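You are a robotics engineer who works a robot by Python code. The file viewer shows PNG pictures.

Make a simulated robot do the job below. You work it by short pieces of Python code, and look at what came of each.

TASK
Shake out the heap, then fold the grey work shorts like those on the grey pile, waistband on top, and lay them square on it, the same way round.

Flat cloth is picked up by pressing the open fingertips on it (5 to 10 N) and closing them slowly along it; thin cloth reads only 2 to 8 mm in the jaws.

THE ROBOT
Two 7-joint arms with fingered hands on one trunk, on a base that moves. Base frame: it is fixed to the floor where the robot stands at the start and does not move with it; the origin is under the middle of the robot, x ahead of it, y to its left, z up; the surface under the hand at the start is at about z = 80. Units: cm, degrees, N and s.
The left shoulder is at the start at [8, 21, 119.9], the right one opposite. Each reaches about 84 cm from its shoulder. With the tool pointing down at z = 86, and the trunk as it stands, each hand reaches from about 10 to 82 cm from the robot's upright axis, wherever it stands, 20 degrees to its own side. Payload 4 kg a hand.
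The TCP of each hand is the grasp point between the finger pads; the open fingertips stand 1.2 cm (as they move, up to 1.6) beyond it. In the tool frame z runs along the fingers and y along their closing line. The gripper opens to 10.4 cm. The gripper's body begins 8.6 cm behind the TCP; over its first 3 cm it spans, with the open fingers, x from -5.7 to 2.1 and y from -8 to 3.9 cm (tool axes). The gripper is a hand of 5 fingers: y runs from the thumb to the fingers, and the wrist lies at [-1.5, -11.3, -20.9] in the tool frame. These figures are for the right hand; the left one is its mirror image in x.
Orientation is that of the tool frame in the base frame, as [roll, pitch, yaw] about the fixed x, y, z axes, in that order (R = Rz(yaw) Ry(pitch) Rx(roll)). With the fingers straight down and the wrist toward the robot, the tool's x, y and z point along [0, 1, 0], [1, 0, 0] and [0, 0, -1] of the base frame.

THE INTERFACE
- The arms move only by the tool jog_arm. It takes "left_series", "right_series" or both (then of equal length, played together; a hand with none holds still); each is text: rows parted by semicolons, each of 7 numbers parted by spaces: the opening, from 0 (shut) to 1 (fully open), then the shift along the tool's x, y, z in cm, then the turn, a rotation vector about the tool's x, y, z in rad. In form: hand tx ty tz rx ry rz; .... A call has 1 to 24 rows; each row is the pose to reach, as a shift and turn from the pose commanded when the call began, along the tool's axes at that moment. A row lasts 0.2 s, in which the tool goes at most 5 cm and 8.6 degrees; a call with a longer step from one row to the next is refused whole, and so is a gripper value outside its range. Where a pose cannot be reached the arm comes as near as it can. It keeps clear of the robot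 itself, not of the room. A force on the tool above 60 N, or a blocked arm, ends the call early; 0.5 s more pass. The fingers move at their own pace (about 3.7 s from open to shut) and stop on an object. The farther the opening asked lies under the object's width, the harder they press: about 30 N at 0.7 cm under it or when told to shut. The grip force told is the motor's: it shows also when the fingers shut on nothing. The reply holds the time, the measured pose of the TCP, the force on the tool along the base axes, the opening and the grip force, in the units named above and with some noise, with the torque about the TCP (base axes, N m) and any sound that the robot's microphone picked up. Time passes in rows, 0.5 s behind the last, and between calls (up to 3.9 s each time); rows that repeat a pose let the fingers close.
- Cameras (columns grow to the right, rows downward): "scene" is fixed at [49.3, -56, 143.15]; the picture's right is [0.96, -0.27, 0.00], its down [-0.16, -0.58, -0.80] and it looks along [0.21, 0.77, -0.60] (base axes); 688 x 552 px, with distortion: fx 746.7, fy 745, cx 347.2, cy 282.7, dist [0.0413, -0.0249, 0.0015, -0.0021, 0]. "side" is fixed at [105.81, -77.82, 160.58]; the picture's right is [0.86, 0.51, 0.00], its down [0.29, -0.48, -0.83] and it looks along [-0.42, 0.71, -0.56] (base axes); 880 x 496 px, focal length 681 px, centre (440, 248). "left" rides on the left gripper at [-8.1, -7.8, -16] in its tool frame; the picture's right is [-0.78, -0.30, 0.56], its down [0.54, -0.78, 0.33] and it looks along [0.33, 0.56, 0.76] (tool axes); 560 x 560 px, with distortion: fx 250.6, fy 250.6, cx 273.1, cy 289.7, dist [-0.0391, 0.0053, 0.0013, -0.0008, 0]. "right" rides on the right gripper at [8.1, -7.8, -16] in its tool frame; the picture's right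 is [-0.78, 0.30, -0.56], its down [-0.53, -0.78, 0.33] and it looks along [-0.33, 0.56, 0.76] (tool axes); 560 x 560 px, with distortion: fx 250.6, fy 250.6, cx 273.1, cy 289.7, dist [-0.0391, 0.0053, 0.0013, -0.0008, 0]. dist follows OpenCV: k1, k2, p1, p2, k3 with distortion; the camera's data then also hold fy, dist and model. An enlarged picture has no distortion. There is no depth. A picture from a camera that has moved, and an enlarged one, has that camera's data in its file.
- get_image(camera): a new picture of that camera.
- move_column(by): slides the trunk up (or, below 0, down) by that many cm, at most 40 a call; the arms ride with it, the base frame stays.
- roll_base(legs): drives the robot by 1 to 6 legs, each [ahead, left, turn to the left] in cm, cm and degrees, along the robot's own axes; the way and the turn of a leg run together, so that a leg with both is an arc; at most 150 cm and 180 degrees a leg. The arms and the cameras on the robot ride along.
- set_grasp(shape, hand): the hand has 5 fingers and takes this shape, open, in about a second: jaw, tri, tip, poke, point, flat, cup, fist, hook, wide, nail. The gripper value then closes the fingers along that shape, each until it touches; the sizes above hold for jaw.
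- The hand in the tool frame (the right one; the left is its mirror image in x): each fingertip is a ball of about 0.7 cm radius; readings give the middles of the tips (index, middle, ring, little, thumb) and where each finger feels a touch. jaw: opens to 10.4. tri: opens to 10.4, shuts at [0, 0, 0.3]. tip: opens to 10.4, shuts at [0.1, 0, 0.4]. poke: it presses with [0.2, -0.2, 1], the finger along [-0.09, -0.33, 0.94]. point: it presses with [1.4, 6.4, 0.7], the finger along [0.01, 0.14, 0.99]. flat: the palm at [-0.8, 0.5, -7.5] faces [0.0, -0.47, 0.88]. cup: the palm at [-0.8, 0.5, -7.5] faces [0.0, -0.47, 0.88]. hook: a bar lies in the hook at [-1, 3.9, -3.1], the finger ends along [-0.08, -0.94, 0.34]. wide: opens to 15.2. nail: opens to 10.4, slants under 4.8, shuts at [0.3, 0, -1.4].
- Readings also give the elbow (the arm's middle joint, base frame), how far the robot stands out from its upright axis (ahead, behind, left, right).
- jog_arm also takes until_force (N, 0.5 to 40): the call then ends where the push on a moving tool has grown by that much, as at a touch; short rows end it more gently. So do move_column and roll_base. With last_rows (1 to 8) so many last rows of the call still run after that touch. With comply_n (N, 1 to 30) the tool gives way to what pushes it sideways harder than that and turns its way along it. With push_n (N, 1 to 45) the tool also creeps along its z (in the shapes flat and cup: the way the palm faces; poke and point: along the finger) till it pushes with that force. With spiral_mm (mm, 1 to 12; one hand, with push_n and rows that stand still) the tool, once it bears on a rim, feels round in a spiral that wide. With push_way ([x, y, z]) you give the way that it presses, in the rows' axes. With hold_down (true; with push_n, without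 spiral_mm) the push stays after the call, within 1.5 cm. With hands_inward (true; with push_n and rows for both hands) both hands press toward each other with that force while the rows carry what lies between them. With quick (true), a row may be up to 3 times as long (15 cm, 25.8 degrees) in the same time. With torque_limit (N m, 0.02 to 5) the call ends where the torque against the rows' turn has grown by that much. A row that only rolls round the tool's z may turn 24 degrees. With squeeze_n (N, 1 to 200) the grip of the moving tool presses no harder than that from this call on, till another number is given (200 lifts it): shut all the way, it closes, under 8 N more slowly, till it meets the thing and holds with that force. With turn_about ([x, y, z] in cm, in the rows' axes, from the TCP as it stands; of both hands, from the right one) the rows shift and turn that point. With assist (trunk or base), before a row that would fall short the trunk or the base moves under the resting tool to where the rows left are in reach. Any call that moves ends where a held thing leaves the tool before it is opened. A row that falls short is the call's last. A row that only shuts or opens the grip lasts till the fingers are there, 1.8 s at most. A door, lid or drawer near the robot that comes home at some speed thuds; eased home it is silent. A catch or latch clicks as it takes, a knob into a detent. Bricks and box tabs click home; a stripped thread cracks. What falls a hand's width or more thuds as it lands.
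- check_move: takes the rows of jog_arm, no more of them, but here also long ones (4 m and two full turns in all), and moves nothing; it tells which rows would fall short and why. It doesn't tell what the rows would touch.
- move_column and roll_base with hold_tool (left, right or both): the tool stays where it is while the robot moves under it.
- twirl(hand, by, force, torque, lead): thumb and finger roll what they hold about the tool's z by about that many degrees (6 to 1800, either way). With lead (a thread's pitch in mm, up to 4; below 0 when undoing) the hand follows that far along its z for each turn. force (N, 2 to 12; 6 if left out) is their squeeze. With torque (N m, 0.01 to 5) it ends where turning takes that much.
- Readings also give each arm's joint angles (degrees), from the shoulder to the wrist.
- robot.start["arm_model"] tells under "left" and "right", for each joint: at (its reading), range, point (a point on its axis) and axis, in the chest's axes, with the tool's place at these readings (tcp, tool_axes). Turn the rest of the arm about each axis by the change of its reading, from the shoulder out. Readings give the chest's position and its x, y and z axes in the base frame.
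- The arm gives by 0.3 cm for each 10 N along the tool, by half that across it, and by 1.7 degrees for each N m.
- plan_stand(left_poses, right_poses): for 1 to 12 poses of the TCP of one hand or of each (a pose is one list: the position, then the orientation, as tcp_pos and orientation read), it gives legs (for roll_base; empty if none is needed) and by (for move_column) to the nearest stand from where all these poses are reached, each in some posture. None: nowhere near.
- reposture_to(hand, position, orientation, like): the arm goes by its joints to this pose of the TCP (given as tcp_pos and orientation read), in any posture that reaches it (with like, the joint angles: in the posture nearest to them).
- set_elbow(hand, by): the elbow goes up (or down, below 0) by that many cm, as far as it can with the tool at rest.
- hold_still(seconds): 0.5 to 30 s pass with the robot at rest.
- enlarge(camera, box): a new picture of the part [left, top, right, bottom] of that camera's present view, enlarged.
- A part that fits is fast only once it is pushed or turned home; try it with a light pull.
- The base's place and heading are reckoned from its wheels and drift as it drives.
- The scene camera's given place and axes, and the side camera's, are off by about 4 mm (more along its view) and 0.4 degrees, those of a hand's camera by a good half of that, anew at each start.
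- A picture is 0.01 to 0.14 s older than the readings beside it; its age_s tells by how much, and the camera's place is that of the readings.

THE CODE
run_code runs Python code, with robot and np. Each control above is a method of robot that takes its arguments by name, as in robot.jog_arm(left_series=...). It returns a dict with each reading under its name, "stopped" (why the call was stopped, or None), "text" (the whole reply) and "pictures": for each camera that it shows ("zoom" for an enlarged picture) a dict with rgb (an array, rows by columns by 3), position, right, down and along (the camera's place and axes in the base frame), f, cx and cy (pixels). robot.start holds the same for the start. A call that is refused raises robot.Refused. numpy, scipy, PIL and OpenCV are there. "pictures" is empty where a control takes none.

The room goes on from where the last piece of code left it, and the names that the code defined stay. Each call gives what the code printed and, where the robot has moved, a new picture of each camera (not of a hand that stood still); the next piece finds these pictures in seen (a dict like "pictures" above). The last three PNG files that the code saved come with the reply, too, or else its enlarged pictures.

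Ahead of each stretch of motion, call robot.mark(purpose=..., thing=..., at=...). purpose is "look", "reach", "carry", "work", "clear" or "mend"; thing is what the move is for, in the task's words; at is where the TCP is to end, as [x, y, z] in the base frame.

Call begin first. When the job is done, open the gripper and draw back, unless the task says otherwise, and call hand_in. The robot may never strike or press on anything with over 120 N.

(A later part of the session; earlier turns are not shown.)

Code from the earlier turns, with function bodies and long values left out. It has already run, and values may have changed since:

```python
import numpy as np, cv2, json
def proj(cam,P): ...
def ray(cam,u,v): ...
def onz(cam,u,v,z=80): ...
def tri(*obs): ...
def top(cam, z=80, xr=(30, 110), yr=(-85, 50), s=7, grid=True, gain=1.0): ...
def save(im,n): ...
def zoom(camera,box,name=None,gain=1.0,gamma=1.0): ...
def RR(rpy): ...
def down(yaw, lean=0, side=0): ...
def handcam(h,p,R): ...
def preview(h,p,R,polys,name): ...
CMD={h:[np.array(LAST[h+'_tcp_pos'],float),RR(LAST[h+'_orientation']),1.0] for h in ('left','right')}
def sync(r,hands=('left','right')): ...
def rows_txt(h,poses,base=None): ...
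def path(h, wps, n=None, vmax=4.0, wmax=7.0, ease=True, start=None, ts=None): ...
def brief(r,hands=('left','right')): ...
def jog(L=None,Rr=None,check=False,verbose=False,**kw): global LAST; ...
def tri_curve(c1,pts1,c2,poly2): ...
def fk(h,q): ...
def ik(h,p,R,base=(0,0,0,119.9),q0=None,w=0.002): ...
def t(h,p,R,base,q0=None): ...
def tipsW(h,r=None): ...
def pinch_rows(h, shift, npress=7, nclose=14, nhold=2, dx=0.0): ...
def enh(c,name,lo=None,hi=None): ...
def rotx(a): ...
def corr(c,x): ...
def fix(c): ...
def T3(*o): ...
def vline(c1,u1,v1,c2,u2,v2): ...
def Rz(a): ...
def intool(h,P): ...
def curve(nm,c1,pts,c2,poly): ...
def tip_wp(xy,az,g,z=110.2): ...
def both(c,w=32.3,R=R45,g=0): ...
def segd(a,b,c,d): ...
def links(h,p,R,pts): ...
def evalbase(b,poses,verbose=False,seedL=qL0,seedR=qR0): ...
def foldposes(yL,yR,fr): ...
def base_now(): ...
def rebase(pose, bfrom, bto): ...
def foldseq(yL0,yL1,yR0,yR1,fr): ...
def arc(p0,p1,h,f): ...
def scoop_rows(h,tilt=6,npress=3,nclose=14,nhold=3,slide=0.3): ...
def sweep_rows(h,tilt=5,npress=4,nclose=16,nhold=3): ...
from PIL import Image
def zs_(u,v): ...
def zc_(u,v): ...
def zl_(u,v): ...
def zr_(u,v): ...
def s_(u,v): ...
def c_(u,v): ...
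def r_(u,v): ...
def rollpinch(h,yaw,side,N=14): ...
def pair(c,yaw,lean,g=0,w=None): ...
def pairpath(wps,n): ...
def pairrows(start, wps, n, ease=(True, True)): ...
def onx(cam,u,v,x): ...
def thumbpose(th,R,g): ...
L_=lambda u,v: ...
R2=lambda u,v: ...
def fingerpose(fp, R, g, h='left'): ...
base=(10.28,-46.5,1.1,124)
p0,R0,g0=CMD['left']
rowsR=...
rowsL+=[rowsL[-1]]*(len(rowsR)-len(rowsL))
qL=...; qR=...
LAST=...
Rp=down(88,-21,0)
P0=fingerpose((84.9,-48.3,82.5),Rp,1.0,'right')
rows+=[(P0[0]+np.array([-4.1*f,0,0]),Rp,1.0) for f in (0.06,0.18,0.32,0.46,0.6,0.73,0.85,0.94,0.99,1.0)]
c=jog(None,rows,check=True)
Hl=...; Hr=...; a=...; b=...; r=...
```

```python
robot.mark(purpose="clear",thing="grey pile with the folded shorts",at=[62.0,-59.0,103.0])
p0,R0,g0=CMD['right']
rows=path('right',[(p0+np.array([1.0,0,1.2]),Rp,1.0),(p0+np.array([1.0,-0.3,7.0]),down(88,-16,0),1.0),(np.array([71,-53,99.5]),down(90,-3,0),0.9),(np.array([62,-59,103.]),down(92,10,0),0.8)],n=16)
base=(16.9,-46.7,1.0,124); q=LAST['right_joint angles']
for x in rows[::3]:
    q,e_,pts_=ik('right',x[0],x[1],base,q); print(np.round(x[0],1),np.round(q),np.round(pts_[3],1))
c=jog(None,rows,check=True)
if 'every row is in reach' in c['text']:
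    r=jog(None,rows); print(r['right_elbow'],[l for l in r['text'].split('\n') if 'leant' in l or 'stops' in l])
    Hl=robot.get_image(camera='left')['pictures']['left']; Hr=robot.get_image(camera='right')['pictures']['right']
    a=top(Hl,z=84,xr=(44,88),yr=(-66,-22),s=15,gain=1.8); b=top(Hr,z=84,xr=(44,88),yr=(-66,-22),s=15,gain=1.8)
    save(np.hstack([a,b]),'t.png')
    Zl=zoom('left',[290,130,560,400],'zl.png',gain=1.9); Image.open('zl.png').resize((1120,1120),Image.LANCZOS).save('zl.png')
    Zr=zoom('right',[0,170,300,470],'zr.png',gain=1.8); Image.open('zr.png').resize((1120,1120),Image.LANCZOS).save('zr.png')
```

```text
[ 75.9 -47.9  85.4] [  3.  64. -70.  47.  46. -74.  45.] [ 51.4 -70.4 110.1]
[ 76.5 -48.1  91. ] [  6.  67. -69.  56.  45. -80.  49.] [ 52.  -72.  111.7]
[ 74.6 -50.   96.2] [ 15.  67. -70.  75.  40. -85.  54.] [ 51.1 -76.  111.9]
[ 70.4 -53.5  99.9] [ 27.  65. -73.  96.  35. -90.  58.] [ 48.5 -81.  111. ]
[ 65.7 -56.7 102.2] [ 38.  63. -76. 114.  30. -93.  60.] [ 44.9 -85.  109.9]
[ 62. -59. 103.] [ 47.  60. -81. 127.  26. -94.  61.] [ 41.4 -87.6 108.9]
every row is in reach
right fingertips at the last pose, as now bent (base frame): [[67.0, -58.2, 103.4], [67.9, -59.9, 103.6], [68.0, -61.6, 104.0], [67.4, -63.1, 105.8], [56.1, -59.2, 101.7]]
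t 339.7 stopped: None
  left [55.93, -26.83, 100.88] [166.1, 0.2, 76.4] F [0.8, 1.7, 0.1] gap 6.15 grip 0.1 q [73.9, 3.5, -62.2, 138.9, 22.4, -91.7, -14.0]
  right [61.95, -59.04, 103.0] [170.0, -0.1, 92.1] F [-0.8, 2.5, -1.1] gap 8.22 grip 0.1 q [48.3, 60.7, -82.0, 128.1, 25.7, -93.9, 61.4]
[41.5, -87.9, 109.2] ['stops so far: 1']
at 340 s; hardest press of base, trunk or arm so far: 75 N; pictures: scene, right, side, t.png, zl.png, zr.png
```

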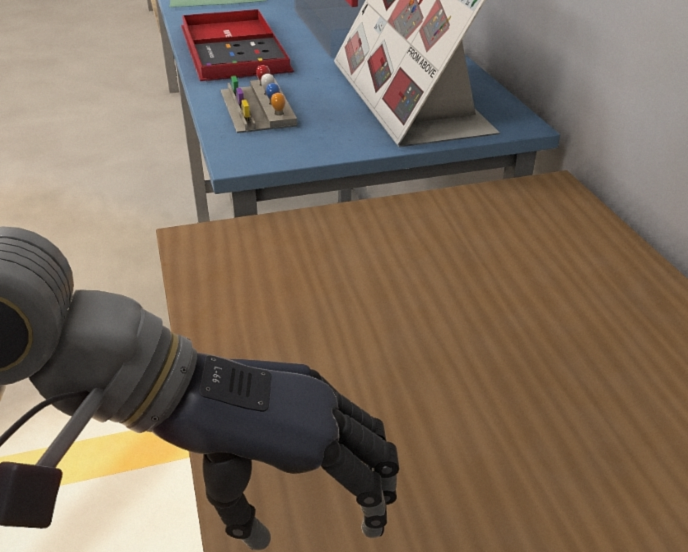

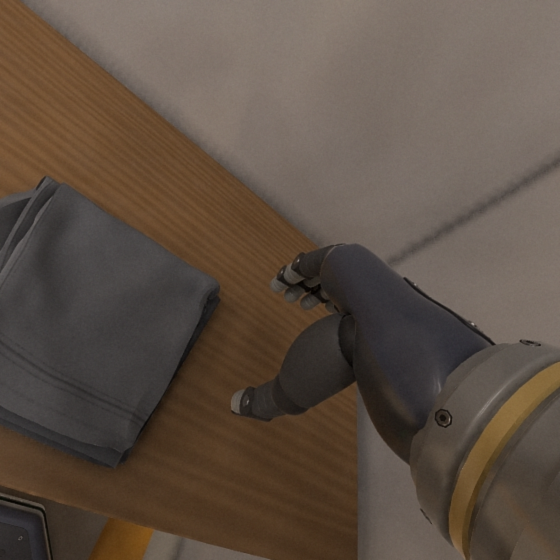

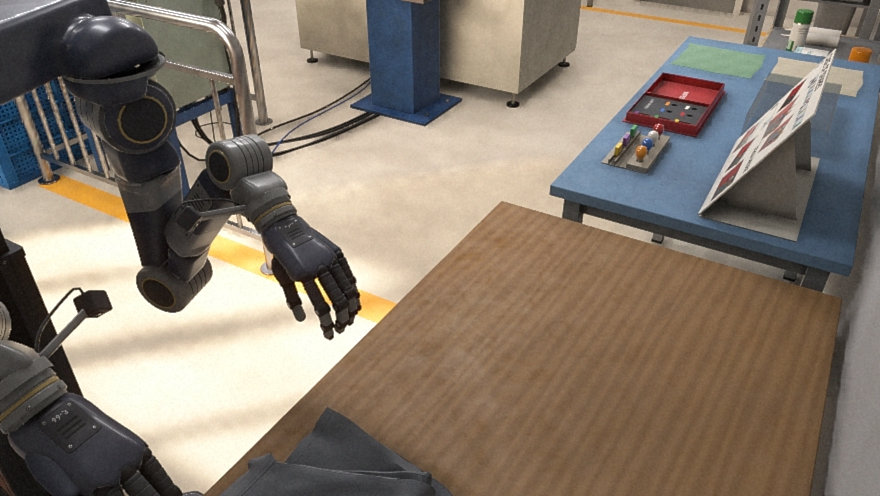

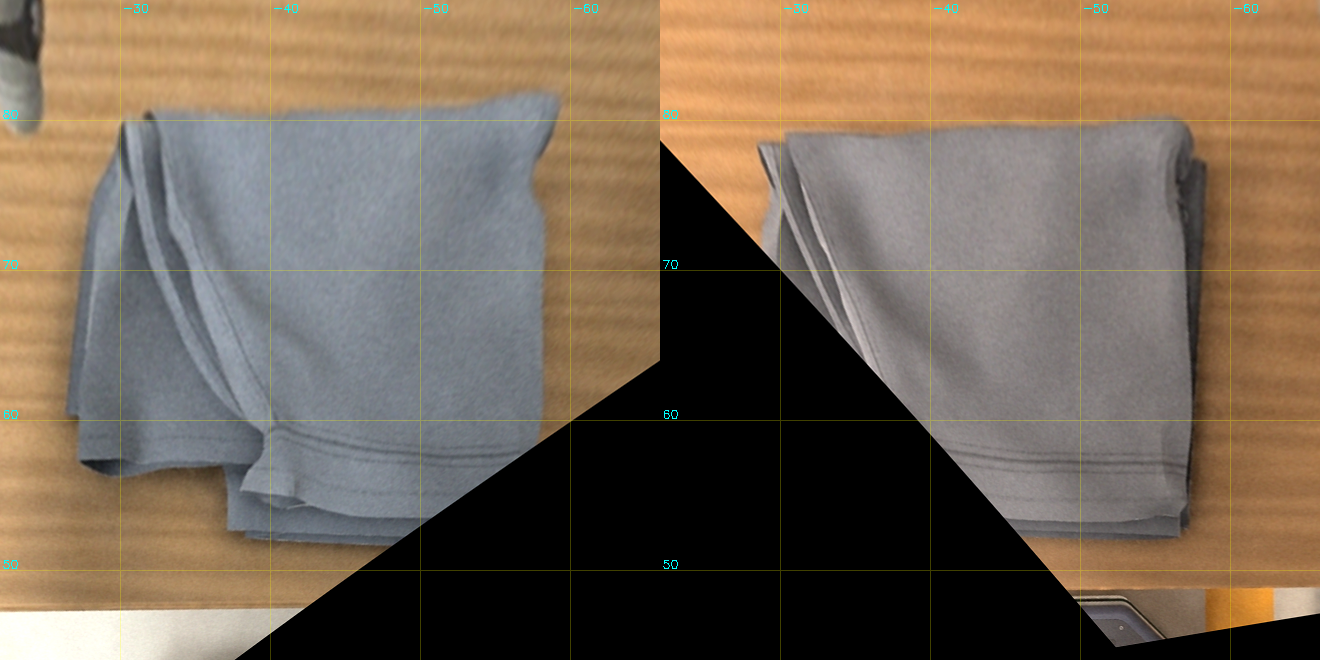

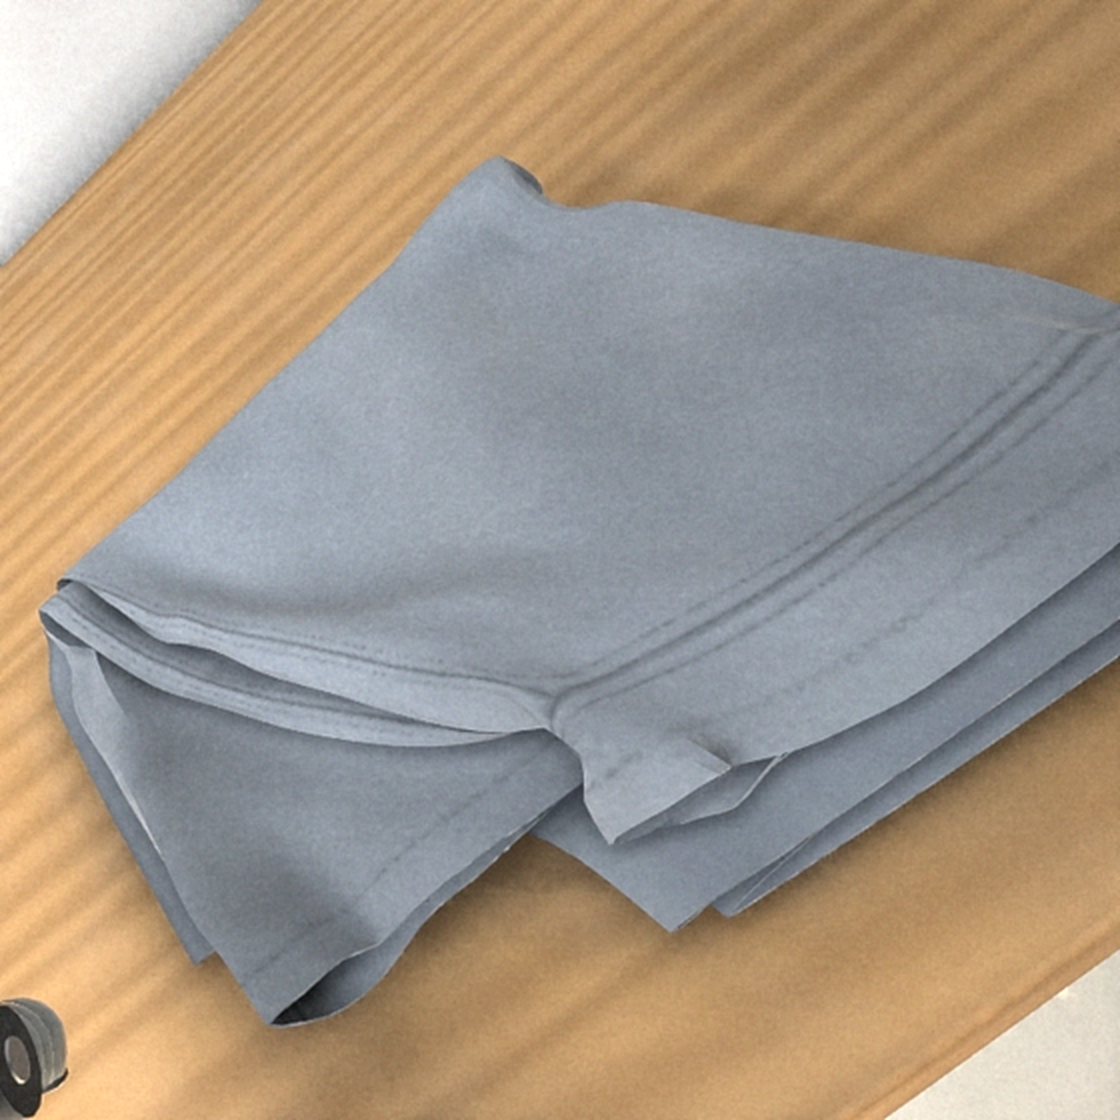

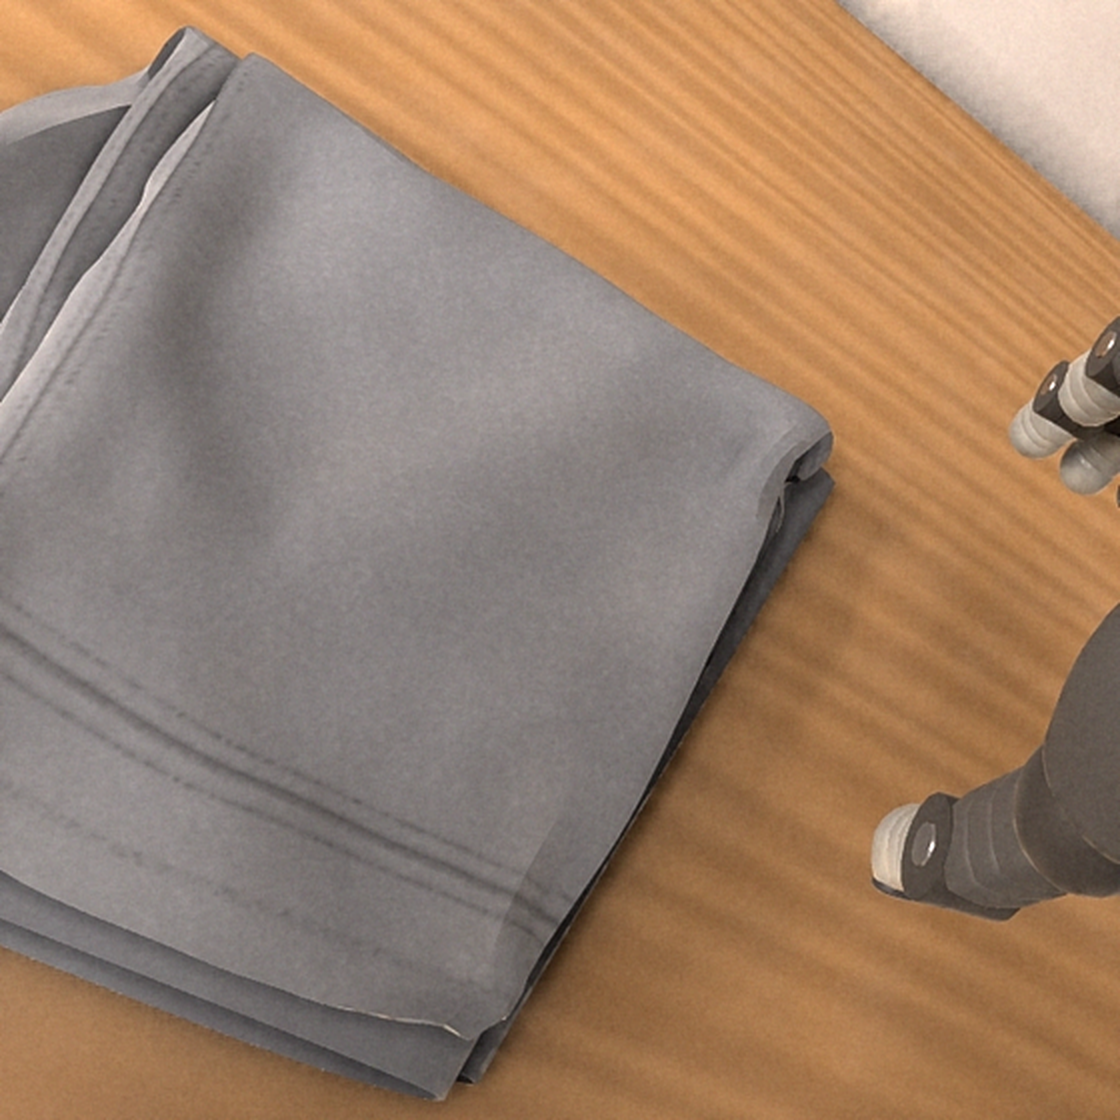

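Request:
hand_in()

```text
Handed in.
```

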